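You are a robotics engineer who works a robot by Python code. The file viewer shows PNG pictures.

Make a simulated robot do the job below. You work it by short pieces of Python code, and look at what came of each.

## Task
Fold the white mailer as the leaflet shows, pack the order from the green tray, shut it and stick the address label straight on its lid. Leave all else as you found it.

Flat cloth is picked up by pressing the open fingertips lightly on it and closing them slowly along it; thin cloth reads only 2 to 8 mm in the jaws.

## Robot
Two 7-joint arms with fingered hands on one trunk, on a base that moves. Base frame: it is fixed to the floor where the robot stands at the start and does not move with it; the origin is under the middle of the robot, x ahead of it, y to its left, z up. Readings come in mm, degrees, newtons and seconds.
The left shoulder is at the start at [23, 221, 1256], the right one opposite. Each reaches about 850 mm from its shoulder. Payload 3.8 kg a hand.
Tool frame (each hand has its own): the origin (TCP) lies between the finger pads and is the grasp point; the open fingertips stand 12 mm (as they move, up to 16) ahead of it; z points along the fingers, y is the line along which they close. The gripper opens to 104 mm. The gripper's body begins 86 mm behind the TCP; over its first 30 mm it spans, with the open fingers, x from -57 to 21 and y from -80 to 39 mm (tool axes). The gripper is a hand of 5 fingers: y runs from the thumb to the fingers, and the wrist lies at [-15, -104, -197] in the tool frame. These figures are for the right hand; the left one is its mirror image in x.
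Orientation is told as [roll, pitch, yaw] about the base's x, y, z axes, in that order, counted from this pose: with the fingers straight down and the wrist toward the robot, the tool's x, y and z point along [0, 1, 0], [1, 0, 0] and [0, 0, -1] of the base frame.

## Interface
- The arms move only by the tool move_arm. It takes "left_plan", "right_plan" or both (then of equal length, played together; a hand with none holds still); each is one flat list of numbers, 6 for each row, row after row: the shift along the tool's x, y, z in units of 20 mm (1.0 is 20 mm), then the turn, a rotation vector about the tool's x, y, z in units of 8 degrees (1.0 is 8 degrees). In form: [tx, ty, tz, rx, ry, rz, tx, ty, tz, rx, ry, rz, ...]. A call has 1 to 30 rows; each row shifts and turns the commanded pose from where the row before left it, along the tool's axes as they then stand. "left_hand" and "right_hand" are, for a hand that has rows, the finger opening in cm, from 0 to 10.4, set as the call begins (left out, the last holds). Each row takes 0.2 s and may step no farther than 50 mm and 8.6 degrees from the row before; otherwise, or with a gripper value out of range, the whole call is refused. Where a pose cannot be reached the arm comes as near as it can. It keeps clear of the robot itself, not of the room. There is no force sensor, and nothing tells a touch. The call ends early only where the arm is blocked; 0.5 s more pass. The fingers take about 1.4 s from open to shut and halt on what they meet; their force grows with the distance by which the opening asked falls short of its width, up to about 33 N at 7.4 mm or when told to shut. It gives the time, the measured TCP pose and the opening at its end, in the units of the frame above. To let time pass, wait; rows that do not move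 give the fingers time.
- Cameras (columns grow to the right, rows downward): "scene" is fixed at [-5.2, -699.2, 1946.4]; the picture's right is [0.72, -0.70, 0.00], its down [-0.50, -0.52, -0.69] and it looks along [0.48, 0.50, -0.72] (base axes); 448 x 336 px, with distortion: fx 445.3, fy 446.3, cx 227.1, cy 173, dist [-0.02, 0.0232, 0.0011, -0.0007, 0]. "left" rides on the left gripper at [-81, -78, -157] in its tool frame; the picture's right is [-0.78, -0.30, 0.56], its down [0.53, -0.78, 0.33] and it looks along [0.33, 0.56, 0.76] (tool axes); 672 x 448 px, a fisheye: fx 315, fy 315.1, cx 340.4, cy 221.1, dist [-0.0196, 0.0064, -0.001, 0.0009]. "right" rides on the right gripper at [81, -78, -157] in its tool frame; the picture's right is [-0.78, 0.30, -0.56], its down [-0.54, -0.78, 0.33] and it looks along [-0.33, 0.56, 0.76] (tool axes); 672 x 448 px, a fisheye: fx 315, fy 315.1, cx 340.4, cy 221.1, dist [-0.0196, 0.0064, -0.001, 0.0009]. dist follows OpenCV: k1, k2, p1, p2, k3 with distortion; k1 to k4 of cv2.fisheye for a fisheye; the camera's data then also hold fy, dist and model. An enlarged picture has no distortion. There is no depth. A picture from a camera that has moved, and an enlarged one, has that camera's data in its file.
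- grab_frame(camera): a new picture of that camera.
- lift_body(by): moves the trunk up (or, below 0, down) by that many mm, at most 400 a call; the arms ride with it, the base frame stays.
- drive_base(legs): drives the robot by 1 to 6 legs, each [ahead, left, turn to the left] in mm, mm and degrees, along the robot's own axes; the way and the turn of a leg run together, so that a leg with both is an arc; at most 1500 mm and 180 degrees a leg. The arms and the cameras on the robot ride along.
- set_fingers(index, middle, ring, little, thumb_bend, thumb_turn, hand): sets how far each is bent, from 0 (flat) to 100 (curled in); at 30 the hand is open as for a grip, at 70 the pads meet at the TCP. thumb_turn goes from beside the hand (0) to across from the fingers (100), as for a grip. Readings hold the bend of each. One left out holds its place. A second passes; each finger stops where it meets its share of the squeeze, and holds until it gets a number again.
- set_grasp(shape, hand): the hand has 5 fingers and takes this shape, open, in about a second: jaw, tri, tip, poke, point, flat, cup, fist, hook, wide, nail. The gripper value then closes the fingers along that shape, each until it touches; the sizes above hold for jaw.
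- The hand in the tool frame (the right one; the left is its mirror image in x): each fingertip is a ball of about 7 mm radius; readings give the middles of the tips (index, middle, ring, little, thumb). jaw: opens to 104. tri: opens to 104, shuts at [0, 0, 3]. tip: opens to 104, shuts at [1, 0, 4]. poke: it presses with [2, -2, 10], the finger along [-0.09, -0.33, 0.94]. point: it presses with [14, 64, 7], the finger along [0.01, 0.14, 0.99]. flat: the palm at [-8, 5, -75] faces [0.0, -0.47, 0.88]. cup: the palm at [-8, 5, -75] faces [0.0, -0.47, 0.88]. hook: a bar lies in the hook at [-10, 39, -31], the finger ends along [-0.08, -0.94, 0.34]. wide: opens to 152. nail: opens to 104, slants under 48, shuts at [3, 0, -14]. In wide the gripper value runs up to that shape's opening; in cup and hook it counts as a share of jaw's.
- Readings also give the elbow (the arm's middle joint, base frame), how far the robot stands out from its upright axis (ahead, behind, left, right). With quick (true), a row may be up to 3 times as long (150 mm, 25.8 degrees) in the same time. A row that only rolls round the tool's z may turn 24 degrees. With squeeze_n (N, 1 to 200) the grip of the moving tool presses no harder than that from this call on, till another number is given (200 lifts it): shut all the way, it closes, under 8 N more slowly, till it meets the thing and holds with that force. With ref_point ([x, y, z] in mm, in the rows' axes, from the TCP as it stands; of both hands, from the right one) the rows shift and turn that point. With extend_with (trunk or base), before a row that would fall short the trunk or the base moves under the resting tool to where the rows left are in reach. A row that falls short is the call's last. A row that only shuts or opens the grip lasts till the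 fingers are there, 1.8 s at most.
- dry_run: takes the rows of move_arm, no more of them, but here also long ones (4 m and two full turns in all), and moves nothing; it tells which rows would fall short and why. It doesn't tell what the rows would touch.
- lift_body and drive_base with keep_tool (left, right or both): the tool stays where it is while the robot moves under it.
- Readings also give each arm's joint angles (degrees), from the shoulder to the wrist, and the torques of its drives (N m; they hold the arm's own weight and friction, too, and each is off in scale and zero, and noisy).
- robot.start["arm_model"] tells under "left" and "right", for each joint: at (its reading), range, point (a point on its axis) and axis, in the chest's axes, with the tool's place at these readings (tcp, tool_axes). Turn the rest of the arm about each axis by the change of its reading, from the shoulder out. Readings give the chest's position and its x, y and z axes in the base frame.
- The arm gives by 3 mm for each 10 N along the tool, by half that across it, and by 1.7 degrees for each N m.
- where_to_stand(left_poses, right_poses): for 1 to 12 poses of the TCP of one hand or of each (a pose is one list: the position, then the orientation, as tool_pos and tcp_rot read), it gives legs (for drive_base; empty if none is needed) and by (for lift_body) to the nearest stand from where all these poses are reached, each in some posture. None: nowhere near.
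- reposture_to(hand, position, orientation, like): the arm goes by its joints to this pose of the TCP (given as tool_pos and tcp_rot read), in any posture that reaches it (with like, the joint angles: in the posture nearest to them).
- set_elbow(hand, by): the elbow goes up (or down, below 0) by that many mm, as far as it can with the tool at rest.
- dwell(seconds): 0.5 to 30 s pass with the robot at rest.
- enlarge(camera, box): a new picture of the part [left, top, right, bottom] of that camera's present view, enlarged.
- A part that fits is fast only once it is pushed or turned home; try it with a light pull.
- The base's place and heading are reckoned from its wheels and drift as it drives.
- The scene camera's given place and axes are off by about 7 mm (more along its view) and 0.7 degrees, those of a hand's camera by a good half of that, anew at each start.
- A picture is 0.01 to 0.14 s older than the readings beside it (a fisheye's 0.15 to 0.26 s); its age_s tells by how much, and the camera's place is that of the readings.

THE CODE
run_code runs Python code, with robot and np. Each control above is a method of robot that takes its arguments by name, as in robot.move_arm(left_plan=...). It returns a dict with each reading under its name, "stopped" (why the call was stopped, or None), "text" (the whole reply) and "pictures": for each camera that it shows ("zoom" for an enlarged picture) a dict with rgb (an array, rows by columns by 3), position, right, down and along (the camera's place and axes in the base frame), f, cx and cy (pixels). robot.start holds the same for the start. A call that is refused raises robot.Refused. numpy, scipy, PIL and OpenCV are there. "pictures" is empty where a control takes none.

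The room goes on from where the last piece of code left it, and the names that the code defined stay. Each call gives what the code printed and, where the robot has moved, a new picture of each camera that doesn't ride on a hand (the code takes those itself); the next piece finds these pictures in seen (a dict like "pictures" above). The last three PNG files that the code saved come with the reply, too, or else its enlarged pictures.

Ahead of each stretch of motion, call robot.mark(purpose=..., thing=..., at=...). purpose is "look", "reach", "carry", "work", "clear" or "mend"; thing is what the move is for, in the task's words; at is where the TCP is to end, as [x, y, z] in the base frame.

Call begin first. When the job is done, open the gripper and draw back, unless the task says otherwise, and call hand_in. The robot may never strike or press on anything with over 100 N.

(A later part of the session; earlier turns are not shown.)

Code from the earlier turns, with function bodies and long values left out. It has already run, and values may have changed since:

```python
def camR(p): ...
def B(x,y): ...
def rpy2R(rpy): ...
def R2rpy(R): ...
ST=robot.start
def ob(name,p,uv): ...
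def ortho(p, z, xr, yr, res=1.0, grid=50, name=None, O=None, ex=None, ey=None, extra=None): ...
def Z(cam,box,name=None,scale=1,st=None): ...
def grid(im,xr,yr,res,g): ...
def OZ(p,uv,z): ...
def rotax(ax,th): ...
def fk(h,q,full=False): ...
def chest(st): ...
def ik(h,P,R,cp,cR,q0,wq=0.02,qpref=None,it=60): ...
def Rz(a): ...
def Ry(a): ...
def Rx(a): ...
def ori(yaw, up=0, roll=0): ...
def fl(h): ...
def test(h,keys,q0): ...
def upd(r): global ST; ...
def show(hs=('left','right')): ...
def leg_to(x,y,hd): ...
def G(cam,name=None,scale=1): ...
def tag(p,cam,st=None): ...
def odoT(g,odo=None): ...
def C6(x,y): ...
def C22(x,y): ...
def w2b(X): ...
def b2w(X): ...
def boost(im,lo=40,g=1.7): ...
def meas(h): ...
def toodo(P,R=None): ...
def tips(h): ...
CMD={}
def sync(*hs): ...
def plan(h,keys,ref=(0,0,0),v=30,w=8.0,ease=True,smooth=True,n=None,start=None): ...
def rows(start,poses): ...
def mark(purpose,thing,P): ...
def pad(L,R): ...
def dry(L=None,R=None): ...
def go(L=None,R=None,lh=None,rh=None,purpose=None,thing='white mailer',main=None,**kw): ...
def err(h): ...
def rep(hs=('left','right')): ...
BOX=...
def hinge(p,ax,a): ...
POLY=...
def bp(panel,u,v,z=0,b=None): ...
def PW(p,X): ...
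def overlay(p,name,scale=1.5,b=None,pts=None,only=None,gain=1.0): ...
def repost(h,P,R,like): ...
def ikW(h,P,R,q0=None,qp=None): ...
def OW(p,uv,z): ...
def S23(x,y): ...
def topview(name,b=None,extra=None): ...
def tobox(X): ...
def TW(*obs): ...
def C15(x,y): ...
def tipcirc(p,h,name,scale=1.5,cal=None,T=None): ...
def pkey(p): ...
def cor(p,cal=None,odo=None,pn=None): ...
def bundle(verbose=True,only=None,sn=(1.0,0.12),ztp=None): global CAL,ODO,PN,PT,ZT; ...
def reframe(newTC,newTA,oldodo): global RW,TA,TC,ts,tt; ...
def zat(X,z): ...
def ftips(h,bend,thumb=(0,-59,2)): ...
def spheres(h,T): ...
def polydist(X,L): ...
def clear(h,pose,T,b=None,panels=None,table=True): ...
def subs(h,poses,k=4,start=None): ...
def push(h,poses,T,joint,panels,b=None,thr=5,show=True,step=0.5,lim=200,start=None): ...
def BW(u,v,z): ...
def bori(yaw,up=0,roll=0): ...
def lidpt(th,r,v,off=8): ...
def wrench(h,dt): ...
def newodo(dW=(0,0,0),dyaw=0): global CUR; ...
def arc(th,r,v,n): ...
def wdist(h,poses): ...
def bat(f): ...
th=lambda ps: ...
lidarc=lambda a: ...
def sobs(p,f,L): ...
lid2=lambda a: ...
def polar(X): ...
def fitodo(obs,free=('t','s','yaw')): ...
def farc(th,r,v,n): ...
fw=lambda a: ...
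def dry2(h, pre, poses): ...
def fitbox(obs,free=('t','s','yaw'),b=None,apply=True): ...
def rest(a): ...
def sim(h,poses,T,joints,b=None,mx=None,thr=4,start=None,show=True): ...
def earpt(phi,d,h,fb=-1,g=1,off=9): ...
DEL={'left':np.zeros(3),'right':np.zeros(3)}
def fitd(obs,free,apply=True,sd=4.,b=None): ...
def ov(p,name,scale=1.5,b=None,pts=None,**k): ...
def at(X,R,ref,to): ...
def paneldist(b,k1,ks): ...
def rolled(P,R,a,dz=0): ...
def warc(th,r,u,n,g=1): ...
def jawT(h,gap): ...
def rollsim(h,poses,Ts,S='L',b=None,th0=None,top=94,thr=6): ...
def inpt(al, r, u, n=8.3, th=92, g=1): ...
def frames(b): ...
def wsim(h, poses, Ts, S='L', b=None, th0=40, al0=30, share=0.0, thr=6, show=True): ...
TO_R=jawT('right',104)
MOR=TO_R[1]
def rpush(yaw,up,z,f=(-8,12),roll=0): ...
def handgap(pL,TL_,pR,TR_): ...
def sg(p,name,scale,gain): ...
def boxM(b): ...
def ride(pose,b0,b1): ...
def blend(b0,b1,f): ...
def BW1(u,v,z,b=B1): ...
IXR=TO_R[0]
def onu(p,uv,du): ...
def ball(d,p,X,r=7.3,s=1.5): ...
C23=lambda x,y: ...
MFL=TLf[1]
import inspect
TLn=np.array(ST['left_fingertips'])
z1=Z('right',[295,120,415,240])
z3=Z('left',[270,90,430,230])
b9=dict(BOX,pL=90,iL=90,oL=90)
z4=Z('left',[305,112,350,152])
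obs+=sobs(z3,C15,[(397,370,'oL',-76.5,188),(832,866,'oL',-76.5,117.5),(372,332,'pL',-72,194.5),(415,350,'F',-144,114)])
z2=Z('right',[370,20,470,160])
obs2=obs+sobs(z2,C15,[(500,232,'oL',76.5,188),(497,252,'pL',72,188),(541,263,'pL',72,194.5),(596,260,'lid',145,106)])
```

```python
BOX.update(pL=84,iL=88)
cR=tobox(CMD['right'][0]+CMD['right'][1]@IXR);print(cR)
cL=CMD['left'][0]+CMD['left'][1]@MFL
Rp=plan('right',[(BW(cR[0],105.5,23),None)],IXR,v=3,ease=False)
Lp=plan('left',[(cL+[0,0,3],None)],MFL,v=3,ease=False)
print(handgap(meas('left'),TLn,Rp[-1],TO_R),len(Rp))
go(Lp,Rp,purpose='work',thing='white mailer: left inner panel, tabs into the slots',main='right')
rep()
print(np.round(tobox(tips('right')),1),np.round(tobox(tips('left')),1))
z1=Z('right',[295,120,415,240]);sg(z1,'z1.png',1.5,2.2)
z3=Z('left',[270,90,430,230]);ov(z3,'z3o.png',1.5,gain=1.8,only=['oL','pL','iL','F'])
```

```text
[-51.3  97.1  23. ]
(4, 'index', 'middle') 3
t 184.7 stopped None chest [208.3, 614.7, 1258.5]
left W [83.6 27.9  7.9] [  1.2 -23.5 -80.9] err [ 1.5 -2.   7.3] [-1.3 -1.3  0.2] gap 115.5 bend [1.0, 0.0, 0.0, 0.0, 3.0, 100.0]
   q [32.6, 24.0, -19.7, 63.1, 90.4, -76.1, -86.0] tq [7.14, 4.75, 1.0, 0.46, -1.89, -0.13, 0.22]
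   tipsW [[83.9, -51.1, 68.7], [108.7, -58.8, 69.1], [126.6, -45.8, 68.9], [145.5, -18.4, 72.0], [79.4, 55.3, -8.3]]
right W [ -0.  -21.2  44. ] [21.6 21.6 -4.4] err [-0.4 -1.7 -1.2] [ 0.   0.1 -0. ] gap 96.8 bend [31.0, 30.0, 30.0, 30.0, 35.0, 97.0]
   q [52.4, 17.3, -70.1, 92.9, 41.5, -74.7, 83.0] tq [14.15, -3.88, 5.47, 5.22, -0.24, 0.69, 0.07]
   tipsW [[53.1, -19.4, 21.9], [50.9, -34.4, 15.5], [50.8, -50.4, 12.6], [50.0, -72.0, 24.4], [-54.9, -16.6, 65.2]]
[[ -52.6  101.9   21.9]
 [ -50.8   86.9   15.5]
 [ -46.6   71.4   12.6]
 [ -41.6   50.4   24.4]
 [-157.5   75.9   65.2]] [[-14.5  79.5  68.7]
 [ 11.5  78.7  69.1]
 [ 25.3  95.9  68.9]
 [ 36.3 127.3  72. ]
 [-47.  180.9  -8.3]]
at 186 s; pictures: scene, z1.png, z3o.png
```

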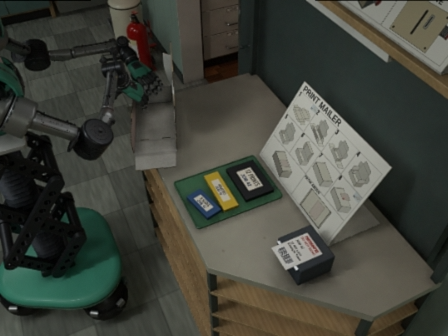

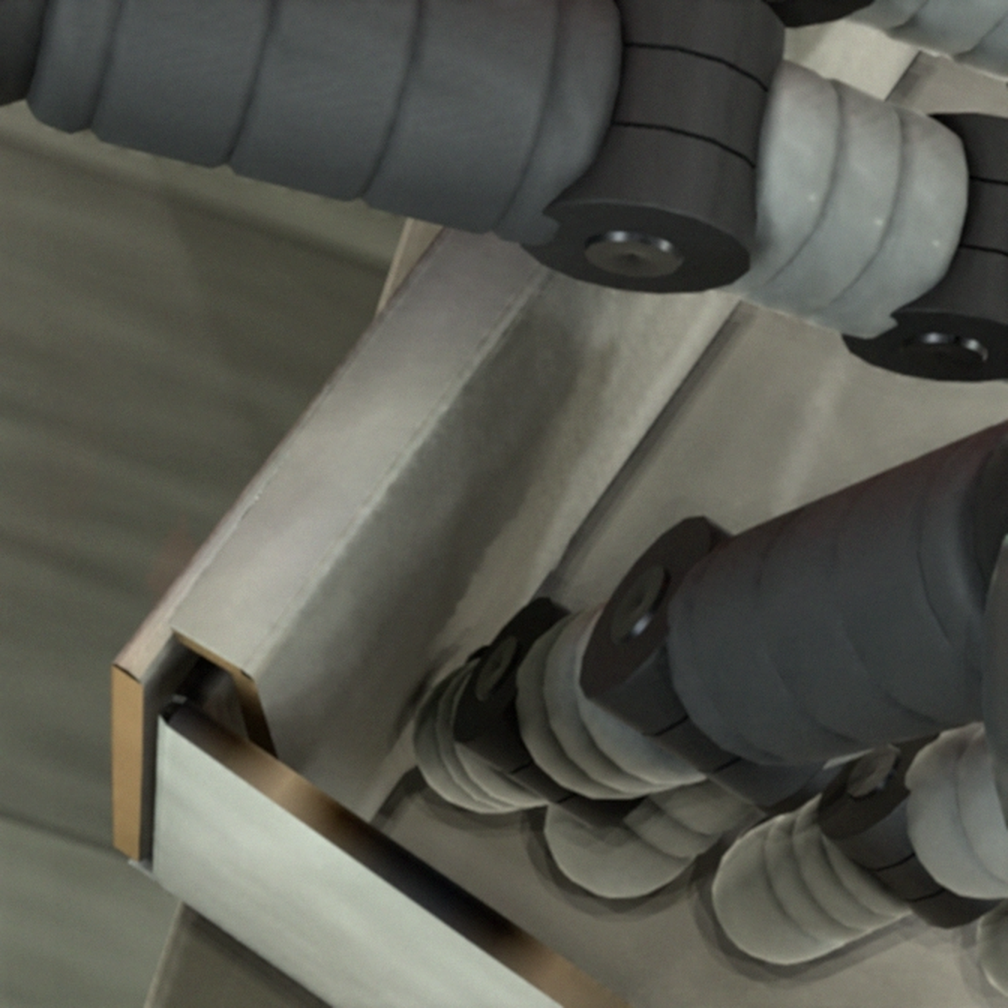

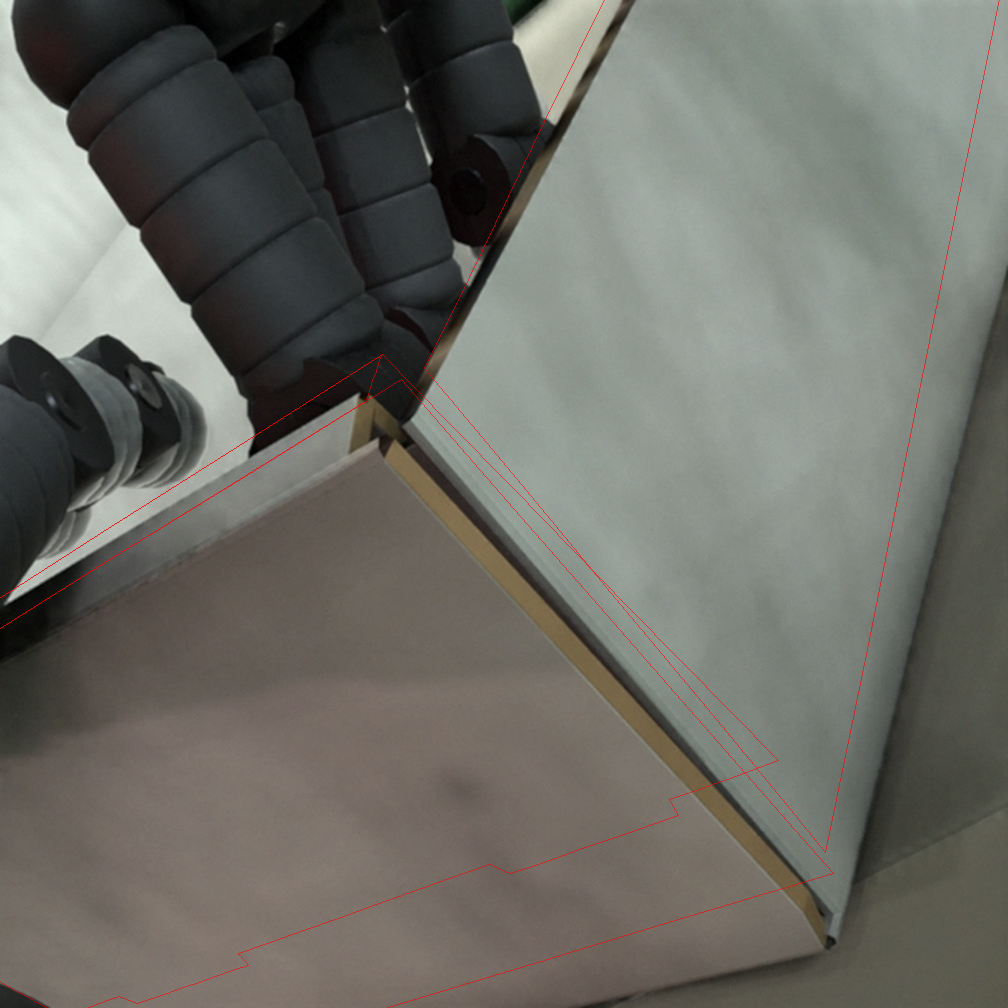

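```python
z2=Z('right',[370,20,470,160]);sg(z2,'z2.png',1.5,2.0)
z5=Z('left',[340,0,480,140]);sg(z5,'z5.png',1.5,1.6)
z6=Z('scene',[110,30,230,190]);sg(z6,'z6.png',1.5,1.4)
print(ST['left_fingertips'],ST['right_fingertips'])
```

```text
[[-11.8, 95.8, -24.9], [11.4, 106.5, -20.2], [31.2, 97.3, -23.5], [54.5, 76.5, -35.5], [0.1, -31.9, 3.8]] [[5.0, 57.2, 3.2], [-11.4, 58.6, 3.5], [-27.1, 60.7, -0.2], [-43.0, 57.2, -18.7], [0.1, -59.0, 0.7]]
at 191 s; pictures: z2.png, z5.png, z6.png
```

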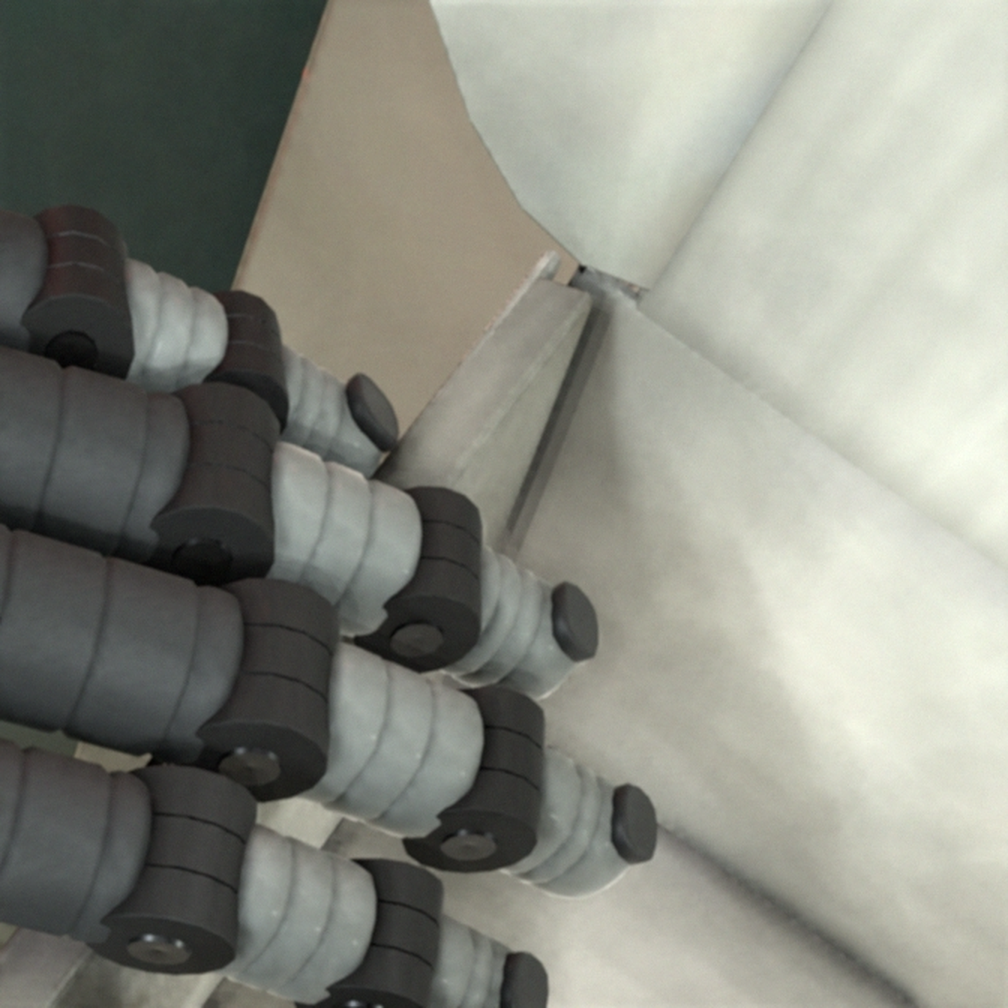

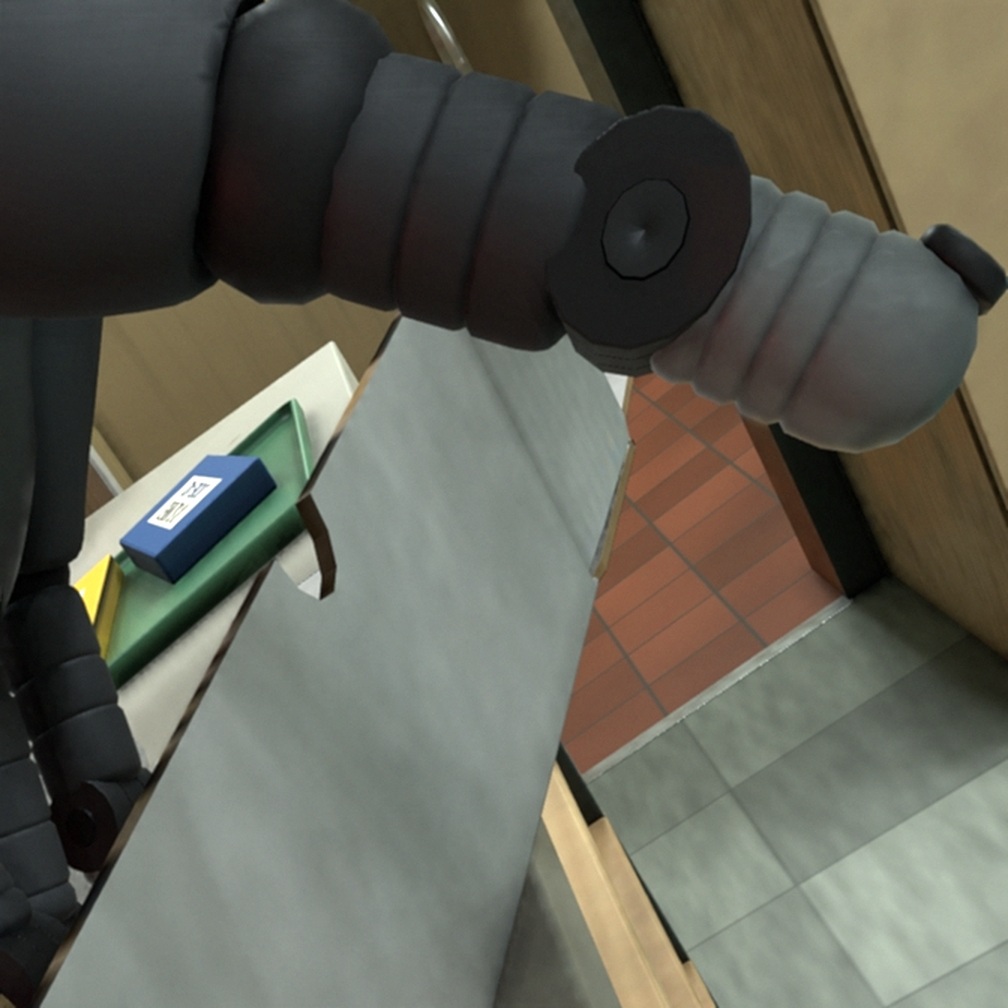

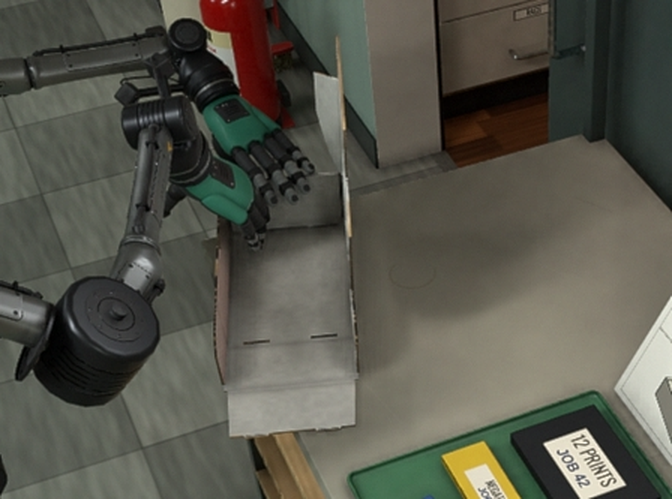

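```python
obs=sobs(z1,C15,[(125,672,'oL',-76.5,188),(127,858,'oL',-76.5,117.5),(167,715,'F',-144,114),(158,875,'F',-75,114)])
obs+=sobs(z3,C15,[(388,445,'oL',-76.5,188),(829,942,'oL',-76.5,117.5),(410,420,'F',-144,114)])
obs+=sobs(z2,C15,[(548,257,'oL',76.5,188),(640,290,'lid',145,106)])
obs+=sobs(z5,C15,[(305,497,'F',-144,-11),(275,560,'F',-144,11)])
obs+=sobs(z6,C15,[(229,437,'iR',-69.3,-262),(355,425,'iR',69.3,-262),(257,342,'base',-39.5,-110.5),(324,336,'base',39.5,-110.5)])
b=fitd(obs,['t','s','yaw','oL','F','B'],apply=True,b=dict(BOX))
print(np.round(tobox(tips('right')),1),np.round(tobox(tips('left')),1))
print([np.round(bp('base',u,v)[:2]) for u,v in POLY['base']],[np.round(bp('iR',u,-262)[:2]) for u in (-69,69)])
TC_L=jawT('left',8)
for u in (-14,-5,5,15):
  for yaw in (-90,-80):
    ps=(BW(u,113.5,35),bori(yaw,0));c=clear('left',ps,TC_L,None,['B','lid','wL','F','pL'])
    print(u,yaw,{k:v[:2] for k,v in c.items()},handgap(ps,TC_L,meas('right'),TO_R))
```

```text
{'t': 71.5, 's': -123.1, 'yaw': -17.8, 'oL': 89.4, 'F': 87.9, 'B': 84.9} hand offsets {'left': array([ 0.5, -3.3, -0.3]), 'right': array([-3.5,  5.3,  3.8])} res [1.2 1.  0.8 1.2 2.5 3.8 1.8 0.7 1.7 0.8 1.6 0.4 0.6 0.5 0.2]
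[[ -49.3   93.2   21.9]
 [ -46.8   78.2   15.5]
 [ -42.    62.9   12.6]
 [ -36.1   42.2   24.4]
 [-152.9   62.8   65.2]] [[-10.2  72.4  68.7]
 [ 15.7  72.7  69.1]
 [ 28.8  90.4  68.9]
 [ 38.5 122.3  72. ]
 [-47.  172.3  -8.3]]
[array([ -35., -212.]), array([ 107., -257.]), array([178., -35.]), array([36., 11.])] [array([ -73., -350.]), array([  57., -392.])]
-14 -90 {'B': (41.9, 'little'), 'lid': (40.6, 'palm'), 'wL': (19.1, 'palm'), 'F': (45.7, 'index'), 'pL': (12.6, 'little'), 'table': (23.7, 'middle')} (-3, 'index', 'middle')
-14 -80 {'B': (37.6, 'little'), 'lid': (37.6, 'little'), 'wL': (23.9, 'palm'), 'F': (48.3, 'thumb'), 'pL': (5.7, 'little'), 'table': (23.7, 'middle')} (-1, 'index', 'middle')
-5 -90 {'B': (33.1, 'little'), 'lid': (31.7, 'palm'), 'wL': (10.3, 'palm'), 'F': (54.6, 'index'), 'pL': (12.6, 'little'), 'table': (23.7, 'middle')} (2, 'index', 'middle')
-5 -80 {'B': (28.7, 'little'), 'lid': (28.7, 'little'), 'wL': (15.4, 'palm'), 'F': (56.0, 'thumb'), 'pL': (5.7, 'little'), 'table': (23.7, 'middle')} (6, 'index', 'middle')
5 -90 {'B': (23.2, 'little'), 'lid': (21.9, 'palm'), 'wL': (0.8, 'palm'), 'F': (64.5, 'index'), 'pL': (12.6, 'little'), 'table': (23.7, 'middle')} (10, 'index', 'middle')
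5 -80 {'B': (18.9, 'little'), 'lid': (18.9, 'little'), 'wL': (6.1, 'palm'), 'F': (65.0, 'thumb'), 'pL': (5.7, 'little'), 'table': (23.7, 'middle')} (14, 'index', 'middle')
15 -90 {'B': (13.4, 'little'), 'lid': (12.1, 'palm'), 'wL': (-8.3, 'palm'), 'F': (74.4, 'index'), 'pL': (12.6, 'little'), 'table': (23.7, 'middle')} (18, 'index', 'middle')
15 -80 {'B': (9.2, 'little'), 'lid': (9.1, 'little'), 'wL': (-2.5, 'palm'), 'F': (74.1, 'thumb'), 'pL': (5.7, 'little'), 'table': (23.7, 'middle')} (24, 'index', 'middle')
at 191 s; pictures: none, as the robot has not moved
```

```python
print(tobox(CMD['left'][0]),tobox(CMD['right'][0]+CMD['right'][1]@MOR))
bs=dict(BOX,pL=72,iL=88)
Lp=plan('left',[(BW(-17,143,30),bori(-66,-18)),(BW(-8,126,58),bori(-76,-8)),(BW(-2,111,70),bori(-84,0))],(0,0,0),v=14,w=5,n=9)
Rp=plan('right',[(BW(-42,50,18),bori(3,23,17)),(BW(-18,5,20),bori(0,25,6)),(BW(-4,-14,15),bori(0,25,0)),(BW(-3,-15,2.5),None)],MOR,v=22,w=6,n=9)
print(len(Lp),len(Rp))
for sp in (22,35):
  for i,(a,b_) in enumerate(zip(Lp,Rp)):
    bend=min(54.6,sp*0.2*(i+1));T=ftips('left',bend,(0,-28,3))
    c=clear('left',a,T,bs,['pL','iL','oL','wL','B']);c2=clear('right',b_,TO_R,bs,['F','iL','base'])
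    print(i,round(bend),{k:v[:2] for k,v in c.items() if v[0]<14},{k:v[:2] for k,v in c2.items() if v[0]<10},handgap(a,T,b_,TO_R))
dry(Lp,Rp)
```

```text
[-36.6 148.9   0.6] [-46.8  80.6  16.3]
9 9
0 4 {'pL': (-9.0, 'index'), 'iL': (-9.9, 'index'), 'oL': (-9.5, 'index')} {'iL': (-4.1, 'index'), 'base': (4.7, 'ring'), 'table': (7.4, 'ring')} (6, 'index', 'middle')
1 9 {'pL': (-9.2, 'ring'), 'iL': (-6.5, 'ring'), 'oL': (-5.7, 'little')} {'iL': (9.6, 'index'), 'base': (6.0, 'ring'), 'table': (8.6, 'ring')} (18, 'index', 'middle')
2 13 {'pL': (-7.2, 'little'), 'iL': (-3.6, 'little'), 'oL': (-6.2, 'little')} {'base': (7.4, 'ring')} (23, 'index', 'index')
3 18 {'pL': (-1.9, 'little'), 'iL': (1.2, 'little'), 'oL': (4.0, 'little')} {'base': (9.1, 'ring')} (23, 'index', 'index')
4 22 {'pL': (9.0, 'little'), 'iL': (12.0, 'little')} {'base': (9.8, 'middle')} (25, 'index', 'index')
5 26 {} {} (30, 'index', 'index')
6 31 {} {'base': (8.4, 'middle')} (38, 'index', 'index')
7 35 {} {'base': (0.8, 'middle'), 'table': (3.4, 'middle')} (34, 'middle', 'palm')
8 40 {'oL': (12.3, 'thumb')} {'base': (-7.3, 'middle'), 'table': (-4.8, 'middle')} (32, 'middle', 'palm')
0 7 {'pL': (-8.9, 'middle'), 'iL': (-10.0, 'index'), 'oL': (-9.7, 'index')} {'iL': (-4.1, 'index'), 'base': (4.7, 'ring'), 'table': (7.4, 'ring')} (6, 'index', 'middle')
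1 14 {'pL': (-7.8, 'ring'), 'iL': (-9.1, 'ring'), 'oL': (-6.5, 'ring')} {'iL': (9.6, 'index'), 'base': (6.0, 'ring'), 'table': (8.6, 'ring')} (20, 'index', 'index')
2 21 {'pL': (-7.6, 'ring'), 'iL': (-4.5, 'ring'), 'oL': (-7.9, 'little')} {'base': (7.4, 'ring')} (28, 'index', 'index')
3 28 {'pL': (-6.8, 'little'), 'iL': (-3.7, 'little'), 'oL': (-0.5, 'little')} {'base': (9.1, 'ring')} (32, 'index', 'index')
4 35 {'pL': (1.3, 'little'), 'iL': (4.0, 'little'), 'oL': (8.8, 'little')} {'base': (9.8, 'middle')} (38, 'index', 'index')
5 42 {'pL': (7.2, 'little'), 'iL': (6.2, 'ring')} {} (47, 'index', 'palm')
6 49 {'pL': (10.2, 'ring'), 'iL': (6.8, 'ring')} {'base': (8.4, 'middle')} (46, 'index', 'palm')
7 55 {'pL': (10.7, 'ring'), 'iL': (8.2, 'middle')} {'base': (0.8, 'middle'), 'table': (3.4, 'middle')} (42, 'middle', 'palm')
8 55 {'iL': (12.3, 'middle'), 'oL': (12.3, 'thumb')} {'base': (-7.3, 'middle'), 'table': (-4.8, 'middle')} (38, 'middle', 'palm')
dry 9 rows: every row is in reach
left fingertips at the last pose, as now bent (base frame): [[712.0, 455.0, 946.0], [726.0, 436.0, 941.0], [748.0, 430.0, 947.0], [777.0, 438.0, 960.0], [786.0, 560.0, 917.0]]
right fingertips at the last pose, as now bent (base frame): [[703.0, 448.0, 853.0], [696.0, 432.0, 851.0], [688.0, 417.0, 854.0], [683.0, 401.0, 873.0], [617.0, 503.0, 904.0]]
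at 193 s; pictures: scene
```

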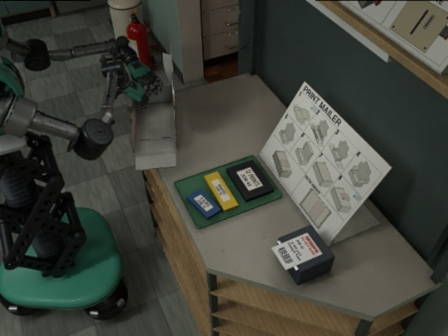

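```python
Lp=plan('left',[(BW(-34,147,26),bori(-64,-21)),(BW(-20,132,52),bori(-72,-13)),(BW(-6,114,69),bori(-82,-2)),(BW(-2,111,70),bori(-84,0))],(0,0,0),v=16,w=5,n=9)
for sp in (22,35):
  for i,(a,b_) in enumerate(zip(Lp,Rp)):
    bend=min(54.6,sp*0.2*max(0,i-2));T=ftips('left',bend,(0,-28,3))
    c=clear('left',a,T,bs,['pL','iL','oL','wL','B'])
    print(i,round(bend),{k:v[:2] for k,v in c.items() if v[0]<10},handgap(a,T,b_,TO_R))
```

```text
0 0 {'pL': (-9.6, 'index'), 'iL': (-7.2, 'index'), 'oL': (-9.7, 'ring')} (6, 'index', 'middle')
1 0 {'pL': (1.8, 'little'), 'iL': (4.9, 'ring'), 'oL': (-0.4, 'little')} (14, 'index', 'index')
2 0 {'pL': (8.5, 'little')} (17, 'index', 'index')
3 4 {} (14, 'index', 'index')
4 9 {} (11, 'index', 'index')
5 13 {} (13, 'index', 'index')
6 18 {} (20, 'index', 'index')
7 22 {} (24, 'index', 'index')
8 26 {} (26, 'index', 'palm')
0 0 {'pL': (-9.6, 'index'), 'iL': (-7.2, 'index'), 'oL': (-9.7, 'ring')} (6, 'index', 'middle')
1 0 {'pL': (1.8, 'little'), 'iL': (4.9, 'ring'), 'oL': (-0.4, 'little')} (14, 'index', 'index')
2 0 {'pL': (8.5, 'little')} (17, 'index', 'index')
3 7 {} (14, 'index', 'index')
4 14 {} (14, 'index', 'index')
5 21 {} (21, 'index', 'index')
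6 28 {} (33, 'index', 'index')
7 35 {} (32, 'middle', 'palm')
8 42 {} (32, 'middle', 'palm')
at 193 s; pictures: none, as the robot has not moved
```

```python
mark('mend','white mailer: left wall, tabs into the slots',Lp[-1][0])
go(Lp[:3],Rp[:3])
go(Lp[3:],Rp[3:],lh=4.0)
rep()
print(np.round(tobox(tips('right')),1),np.round(tobox(tips('left')),1))
pR=G('right');ov(pR,'r.png',1.5,b=bs);pL=G('left');ov(pL,'l.png',1.5,b=bs)
```

```text
t 197.3 stopped None chest [207.9, 616.0, 1258.9]
left W [101.7 -19.   70.2] [   0.3   -0.3 -101.8] err [-1.6 -1.5  0.2] [-0.4 -0.2  0. ] gap 40.3 bend [55.0, 54.0, 55.0, 54.0, 54.0, 100.0]
   q [54.8, 16.5, -37.4, 56.9, 75.5, -90.9, -80.2] tq [17.39, -0.78, 4.55, 4.85, 0.88, 0.54, 0.0]
   tipsW [[90.0, -43.7, 67.2], [106.0, -49.3, 66.9], [123.2, -52.0, 70.5], [136.4, -57.2, 82.2], [108.1, 9.5, 67.0]]
right W [  19.3 -110.4   35.3] [  0.2  23.6 -17.5] err [ 1.1 -0.2  4.3] [-0.2 -1.4  0.2] gap 95.5 bend [31.0, 33.0, 30.0, 30.0, 35.0, 97.0]
   q [59.5, 18.7, -73.3, 87.2, 45.6, -90.5, 80.9] tq [9.2, 1.7, 0.34, 0.37, 0.04, -0.69, 0.1]
   tipsW [[69.0, -119.4, 9.2], [62.7, -135.1, 9.2], [64.2, -152.9, 11.1], [63.4, -169.4, 29.4], [-32.5, -94.0, 58.3]]
[[  -3.6    2.8    9.2]
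 [  -4.8  -14.1    9.2]
 [   2.1  -30.6   11.1]
 [   6.4  -46.5   29.4]
 [-108.    -4.    58.3]] [[ -6.6  81.3  67.2]
 [ 10.3  80.8  66.9]
 [ 27.5  83.5  70.5]
 [ 41.6  82.6  82.2]
 [ -5.6 137.4  67. ]]
at 198 s; pictures: scene, r.png, l.png
```

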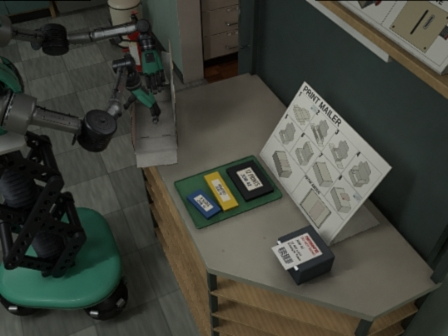

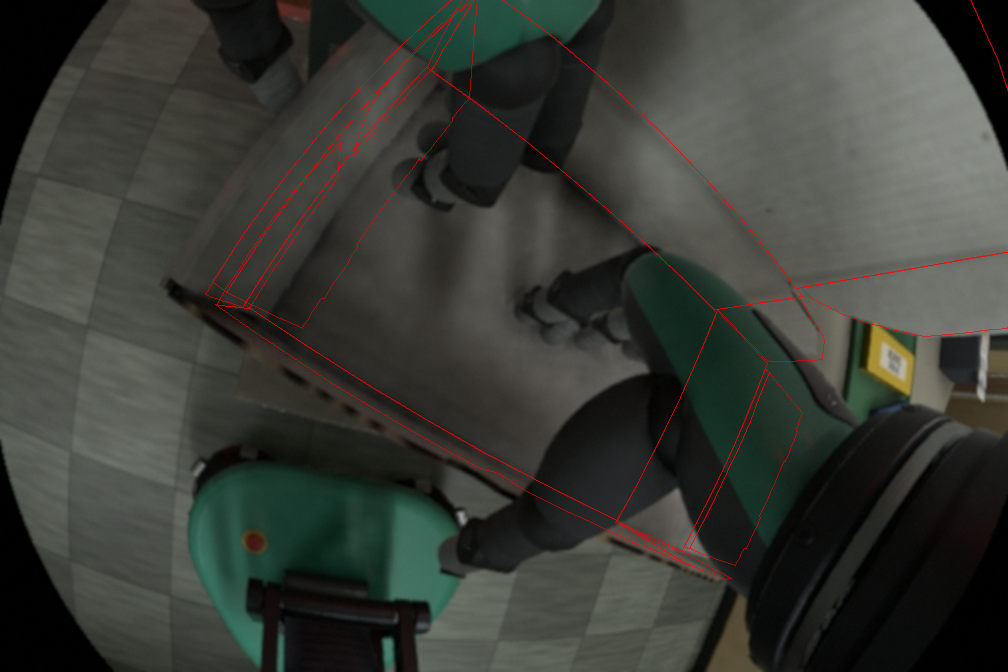

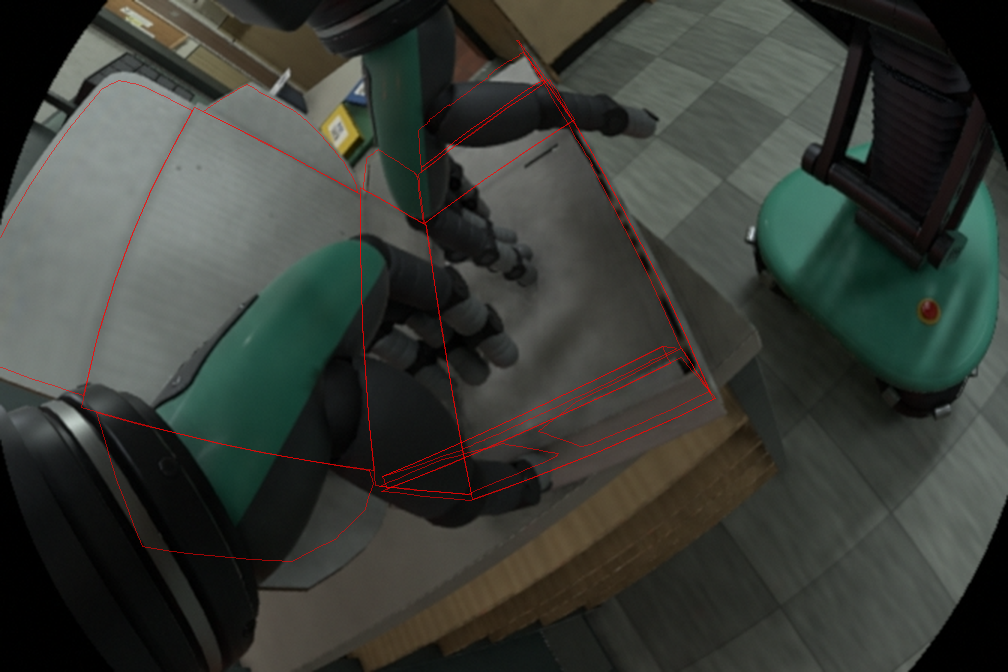

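```python
z1=Z('right',[95,60,295,260]);sg(z1,'z1.png',1.5,2.4)
z3=Z('left',[380,190,520,330]);sg(z3,'z3.png',1.5,2.0)
z5=Z('left',[320,20,420,130]);sg(z5,'z5.png',1.5,1.8)
z6=Z('scene',[110,30,230,190])
```

```text
at 204 s; pictures: z1.png, z3.png, z5.png
```

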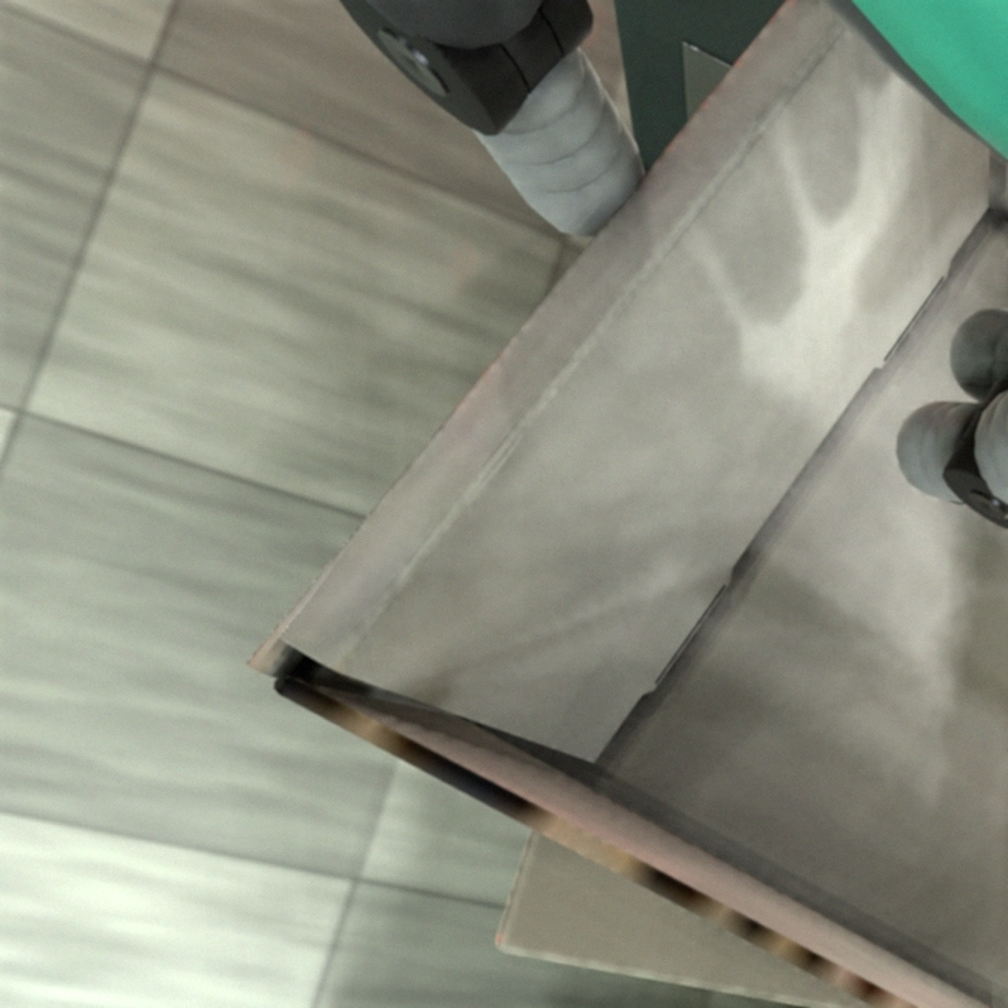

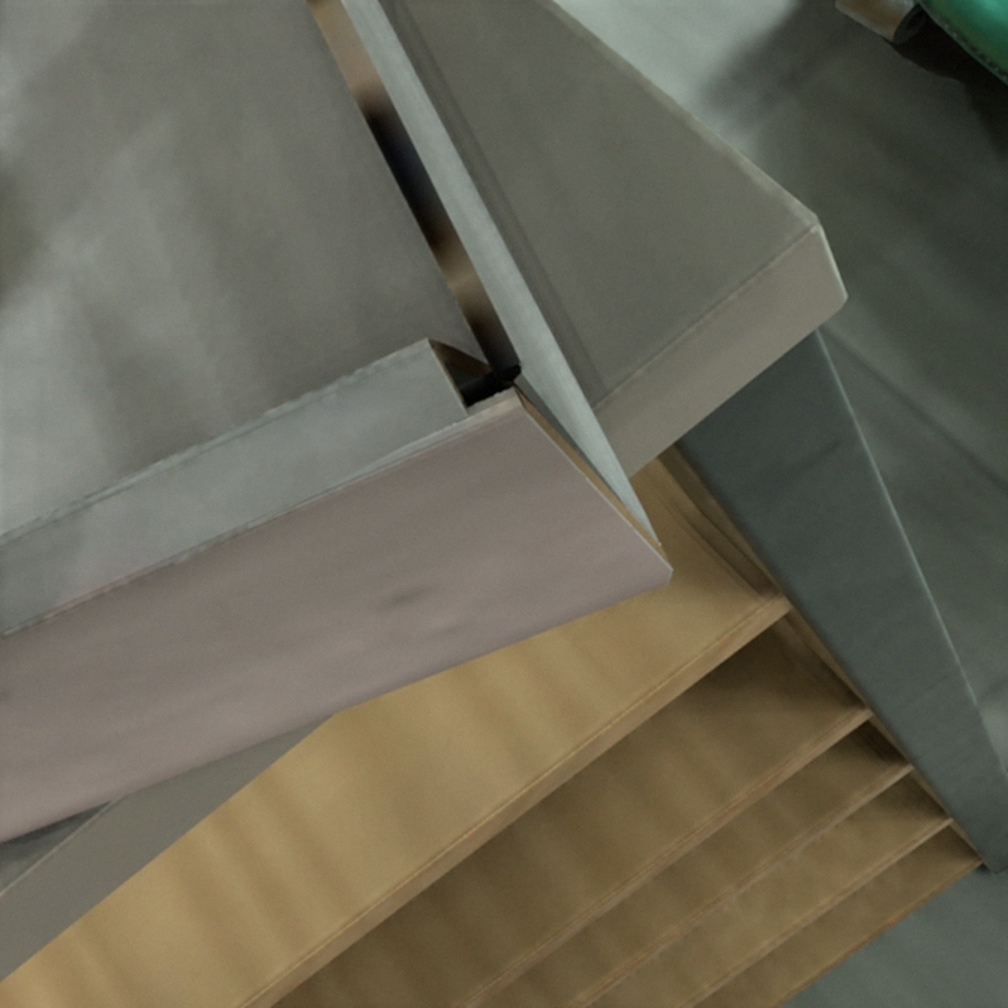

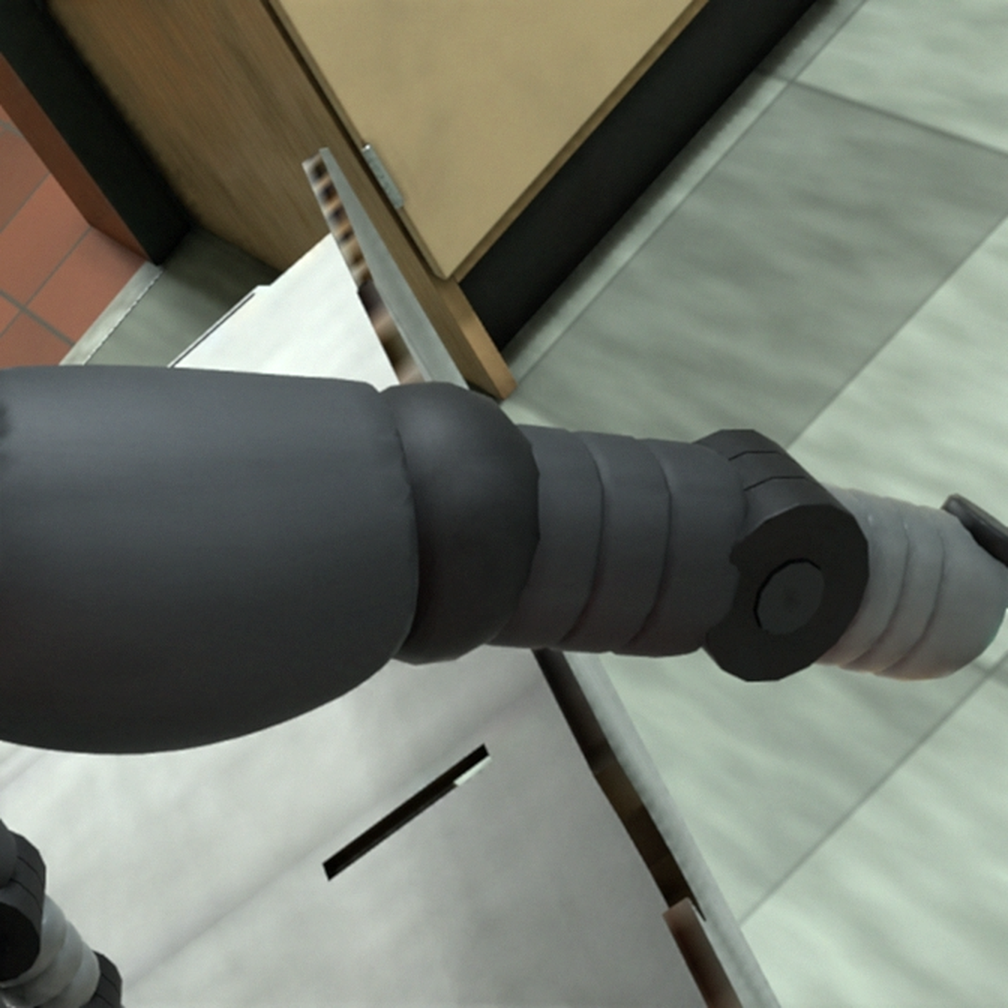

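```python
BOX.update(pL=75,iL=85)
obs=sobs(z1,C15,[(255,665,'oL',-76.5,188),(283,685,'F',-144,114),(596,760,'iL',-69.3,262),(655,686,'iL',-53,265),(722,585,'iL',-26,265),(885,362,'iL',26,265),(941,278,'iL',53,265),(990,210,'iL',69.3,262)])
obs+=sobs(z3,C15,[(514,392,'oL',-76.5,188),(668,572,'oL',-76.5,117.5),(508,368,'F',-144,114)])
obs+=sobs(z5,C15,[(326,872,'base',-24,-110.5),(487,752,'base',-55,-110.5),(678,910,'F',-144,11),(604,775,'F',-144,-11)])
b=fitd(obs,['t','s','yaw','oL','F','iL'],apply=True,b=dict(BOX))
print(np.round(tobox(tips('right')),1),np.round(tobox(tips('left')),1))
print([np.round(bp('base',u,v)[:2]) for u,v in POLY['base']],np.round(tobox(bp('iL',-40,265)),1))
ov(z6,'z6.png',2.3);ov(z1,'z1o.png',1.5,gain=2.2,only=['oL','pL','iL','F'])
```

```text
{'t': 73.6, 's': -112.9, 'yaw': -17.3, 'oL': 90.7, 'F': 88.3, 'iL': 86.4} hand offsets {'left': array([ 0.7, -1.1,  1.4]), 'right': array([-0.7,  1.1,  1.2])} res [0.3 0.7 1.5 2.3 4.5 4.6 3.3 0.3 0.7 1.3 0.4 0.8 1.2 0.6 1. ]
[[  -2.4   -7.6    9.2]
 [  -3.7  -24.5    9.2]
 [   3.   -41.    11.1]
 [   7.2  -57.    29.4]
 [-106.9  -13.6   58.3]] [[ -4.9  71.   67.2]
 [ 12.1  70.3  66.9]
 [ 29.3  72.9  70.5]
 [ 43.4  71.8  82.2]
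 [ -3.4 127.1  67. ]]
[array([ -32., -202.]), array([ 110., -247.]), array([180., -24.]), array([37., 21.])] [-39.8  88.1   6.8]
at 204 s; pictures: z6.png, z1o.png
```

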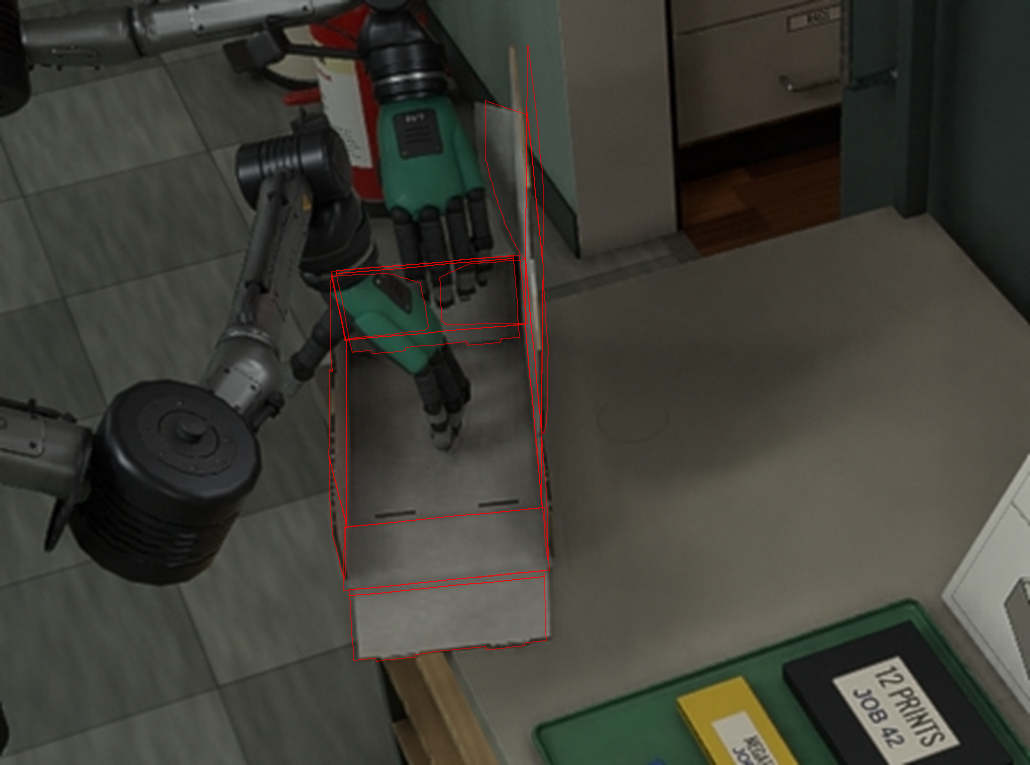

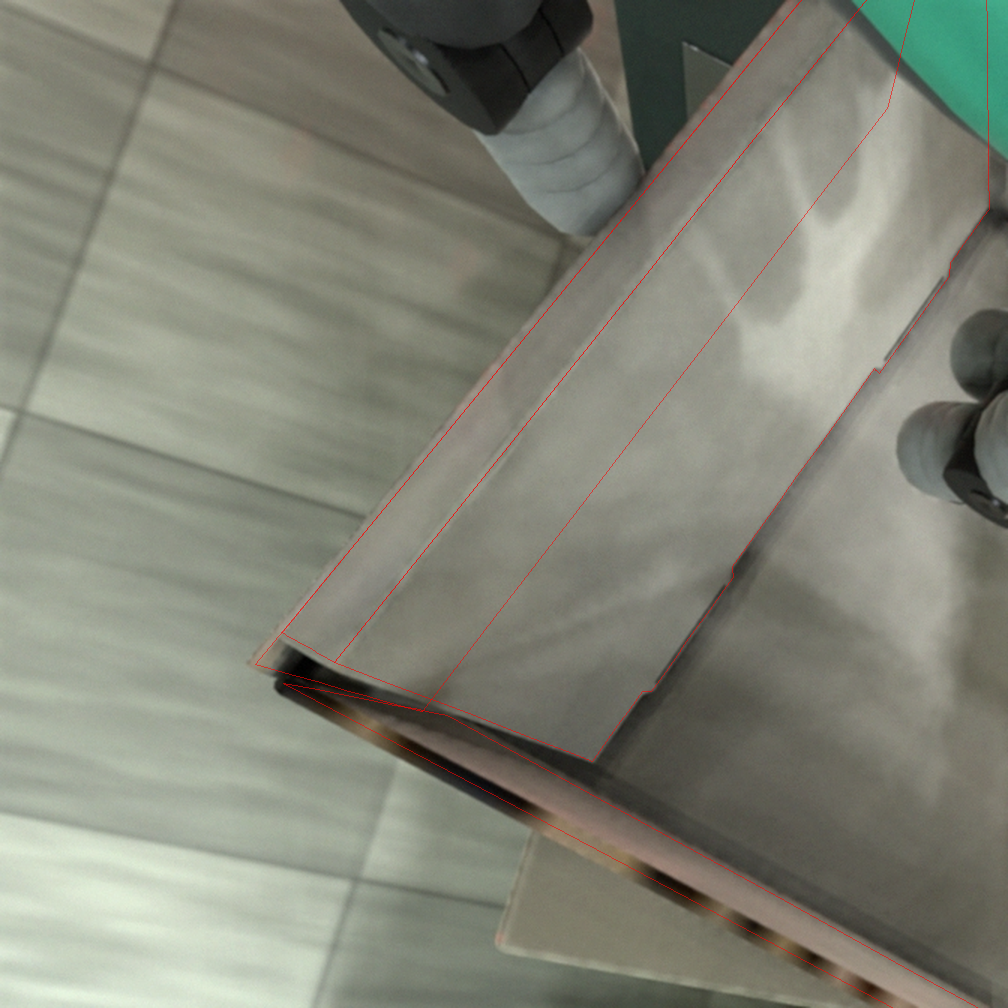

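```python
Lp=plan('left',[(BW(2,113.5,71),bori(-86,0))],(0,0,0),v=10,ease=False)
go(Lp,purpose='work',thing='white mailer: left inner panel, tabs into the slots')
Lp=plan('left',[(BW(2,113.5,36),None)],(0,0,0),v=4.4,ease=False)
print(len(Lp))
go(Lp,lh=0.55,purpose='work',thing='white mailer: left inner panel, tabs into the slots')
rep()
print(np.round(tobox(tips('right')),1),np.round(tobox(tips('left')),1))
z1=Z('right',[95,60,295,260]);sg(z1,'z1.png',1.5,2.4)
pL=G('left');ov(pL,'l.png',1.5)
```

```text
8
t 208.2 stopped None chest [204.6, 617.5, 1258.5]
left W [108.6  -6.9  52.8] [   1.1   -0.2 -103.8] err [-0.5 -1.1 16.8] [-0.5 -1.  -0.4] gap 11.7 bend [71.0, 71.0, 69.0, 70.0, 63.0, 100.0]
   q [56.5, 14.8, -37.6, 48.7, 75.1, -90.2, -87.8] tq [1.97, 0.21, -1.87, -2.1, -1.56, 1.39, -0.04]
   tipsW [[102.0, -11.5, 50.9], [116.3, -16.7, 51.9], [133.0, -22.0, 54.0], [147.9, -26.9, 65.5], [111.6, 4.7, 51.1]]
right W [  15.6 -108.9   39.2] [  0.2  23.6 -17.5] err [-2.6  1.3  8.2] [-0.2 -1.4  0.2] gap 97.2 bend [31.0, 29.0, 30.0, 30.0, 35.0, 97.0]
   q [59.4, 18.6, -73.4, 87.4, 45.7, -90.6, 81.1] tq [9.99, 4.15, 0.85, -1.16, -0.92, -0.49, 0.13]
   tipsW [[66.3, -118.9, 13.8], [65.3, -136.1, 11.5], [60.6, -151.4, 15.0], [59.8, -167.9, 33.3], [-36.2, -92.5, 62.2]]
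[[  -5.1   -8.    13.8]
 [  -1.   -24.7   11.5]
 [  -0.9  -40.7   15. ]
 [   3.2  -56.6   33.3]
 [-110.9  -13.2   62.2]] [[ -3.  105.3  50.9]
 [ 12.2 104.5  51.9]
 [ 29.7 104.4  54. ]
 [ 45.4 104.2  65.5]
 [  1.3 123.6  51.1]]
at 210 s; pictures: scene, z1.png, l.png
```

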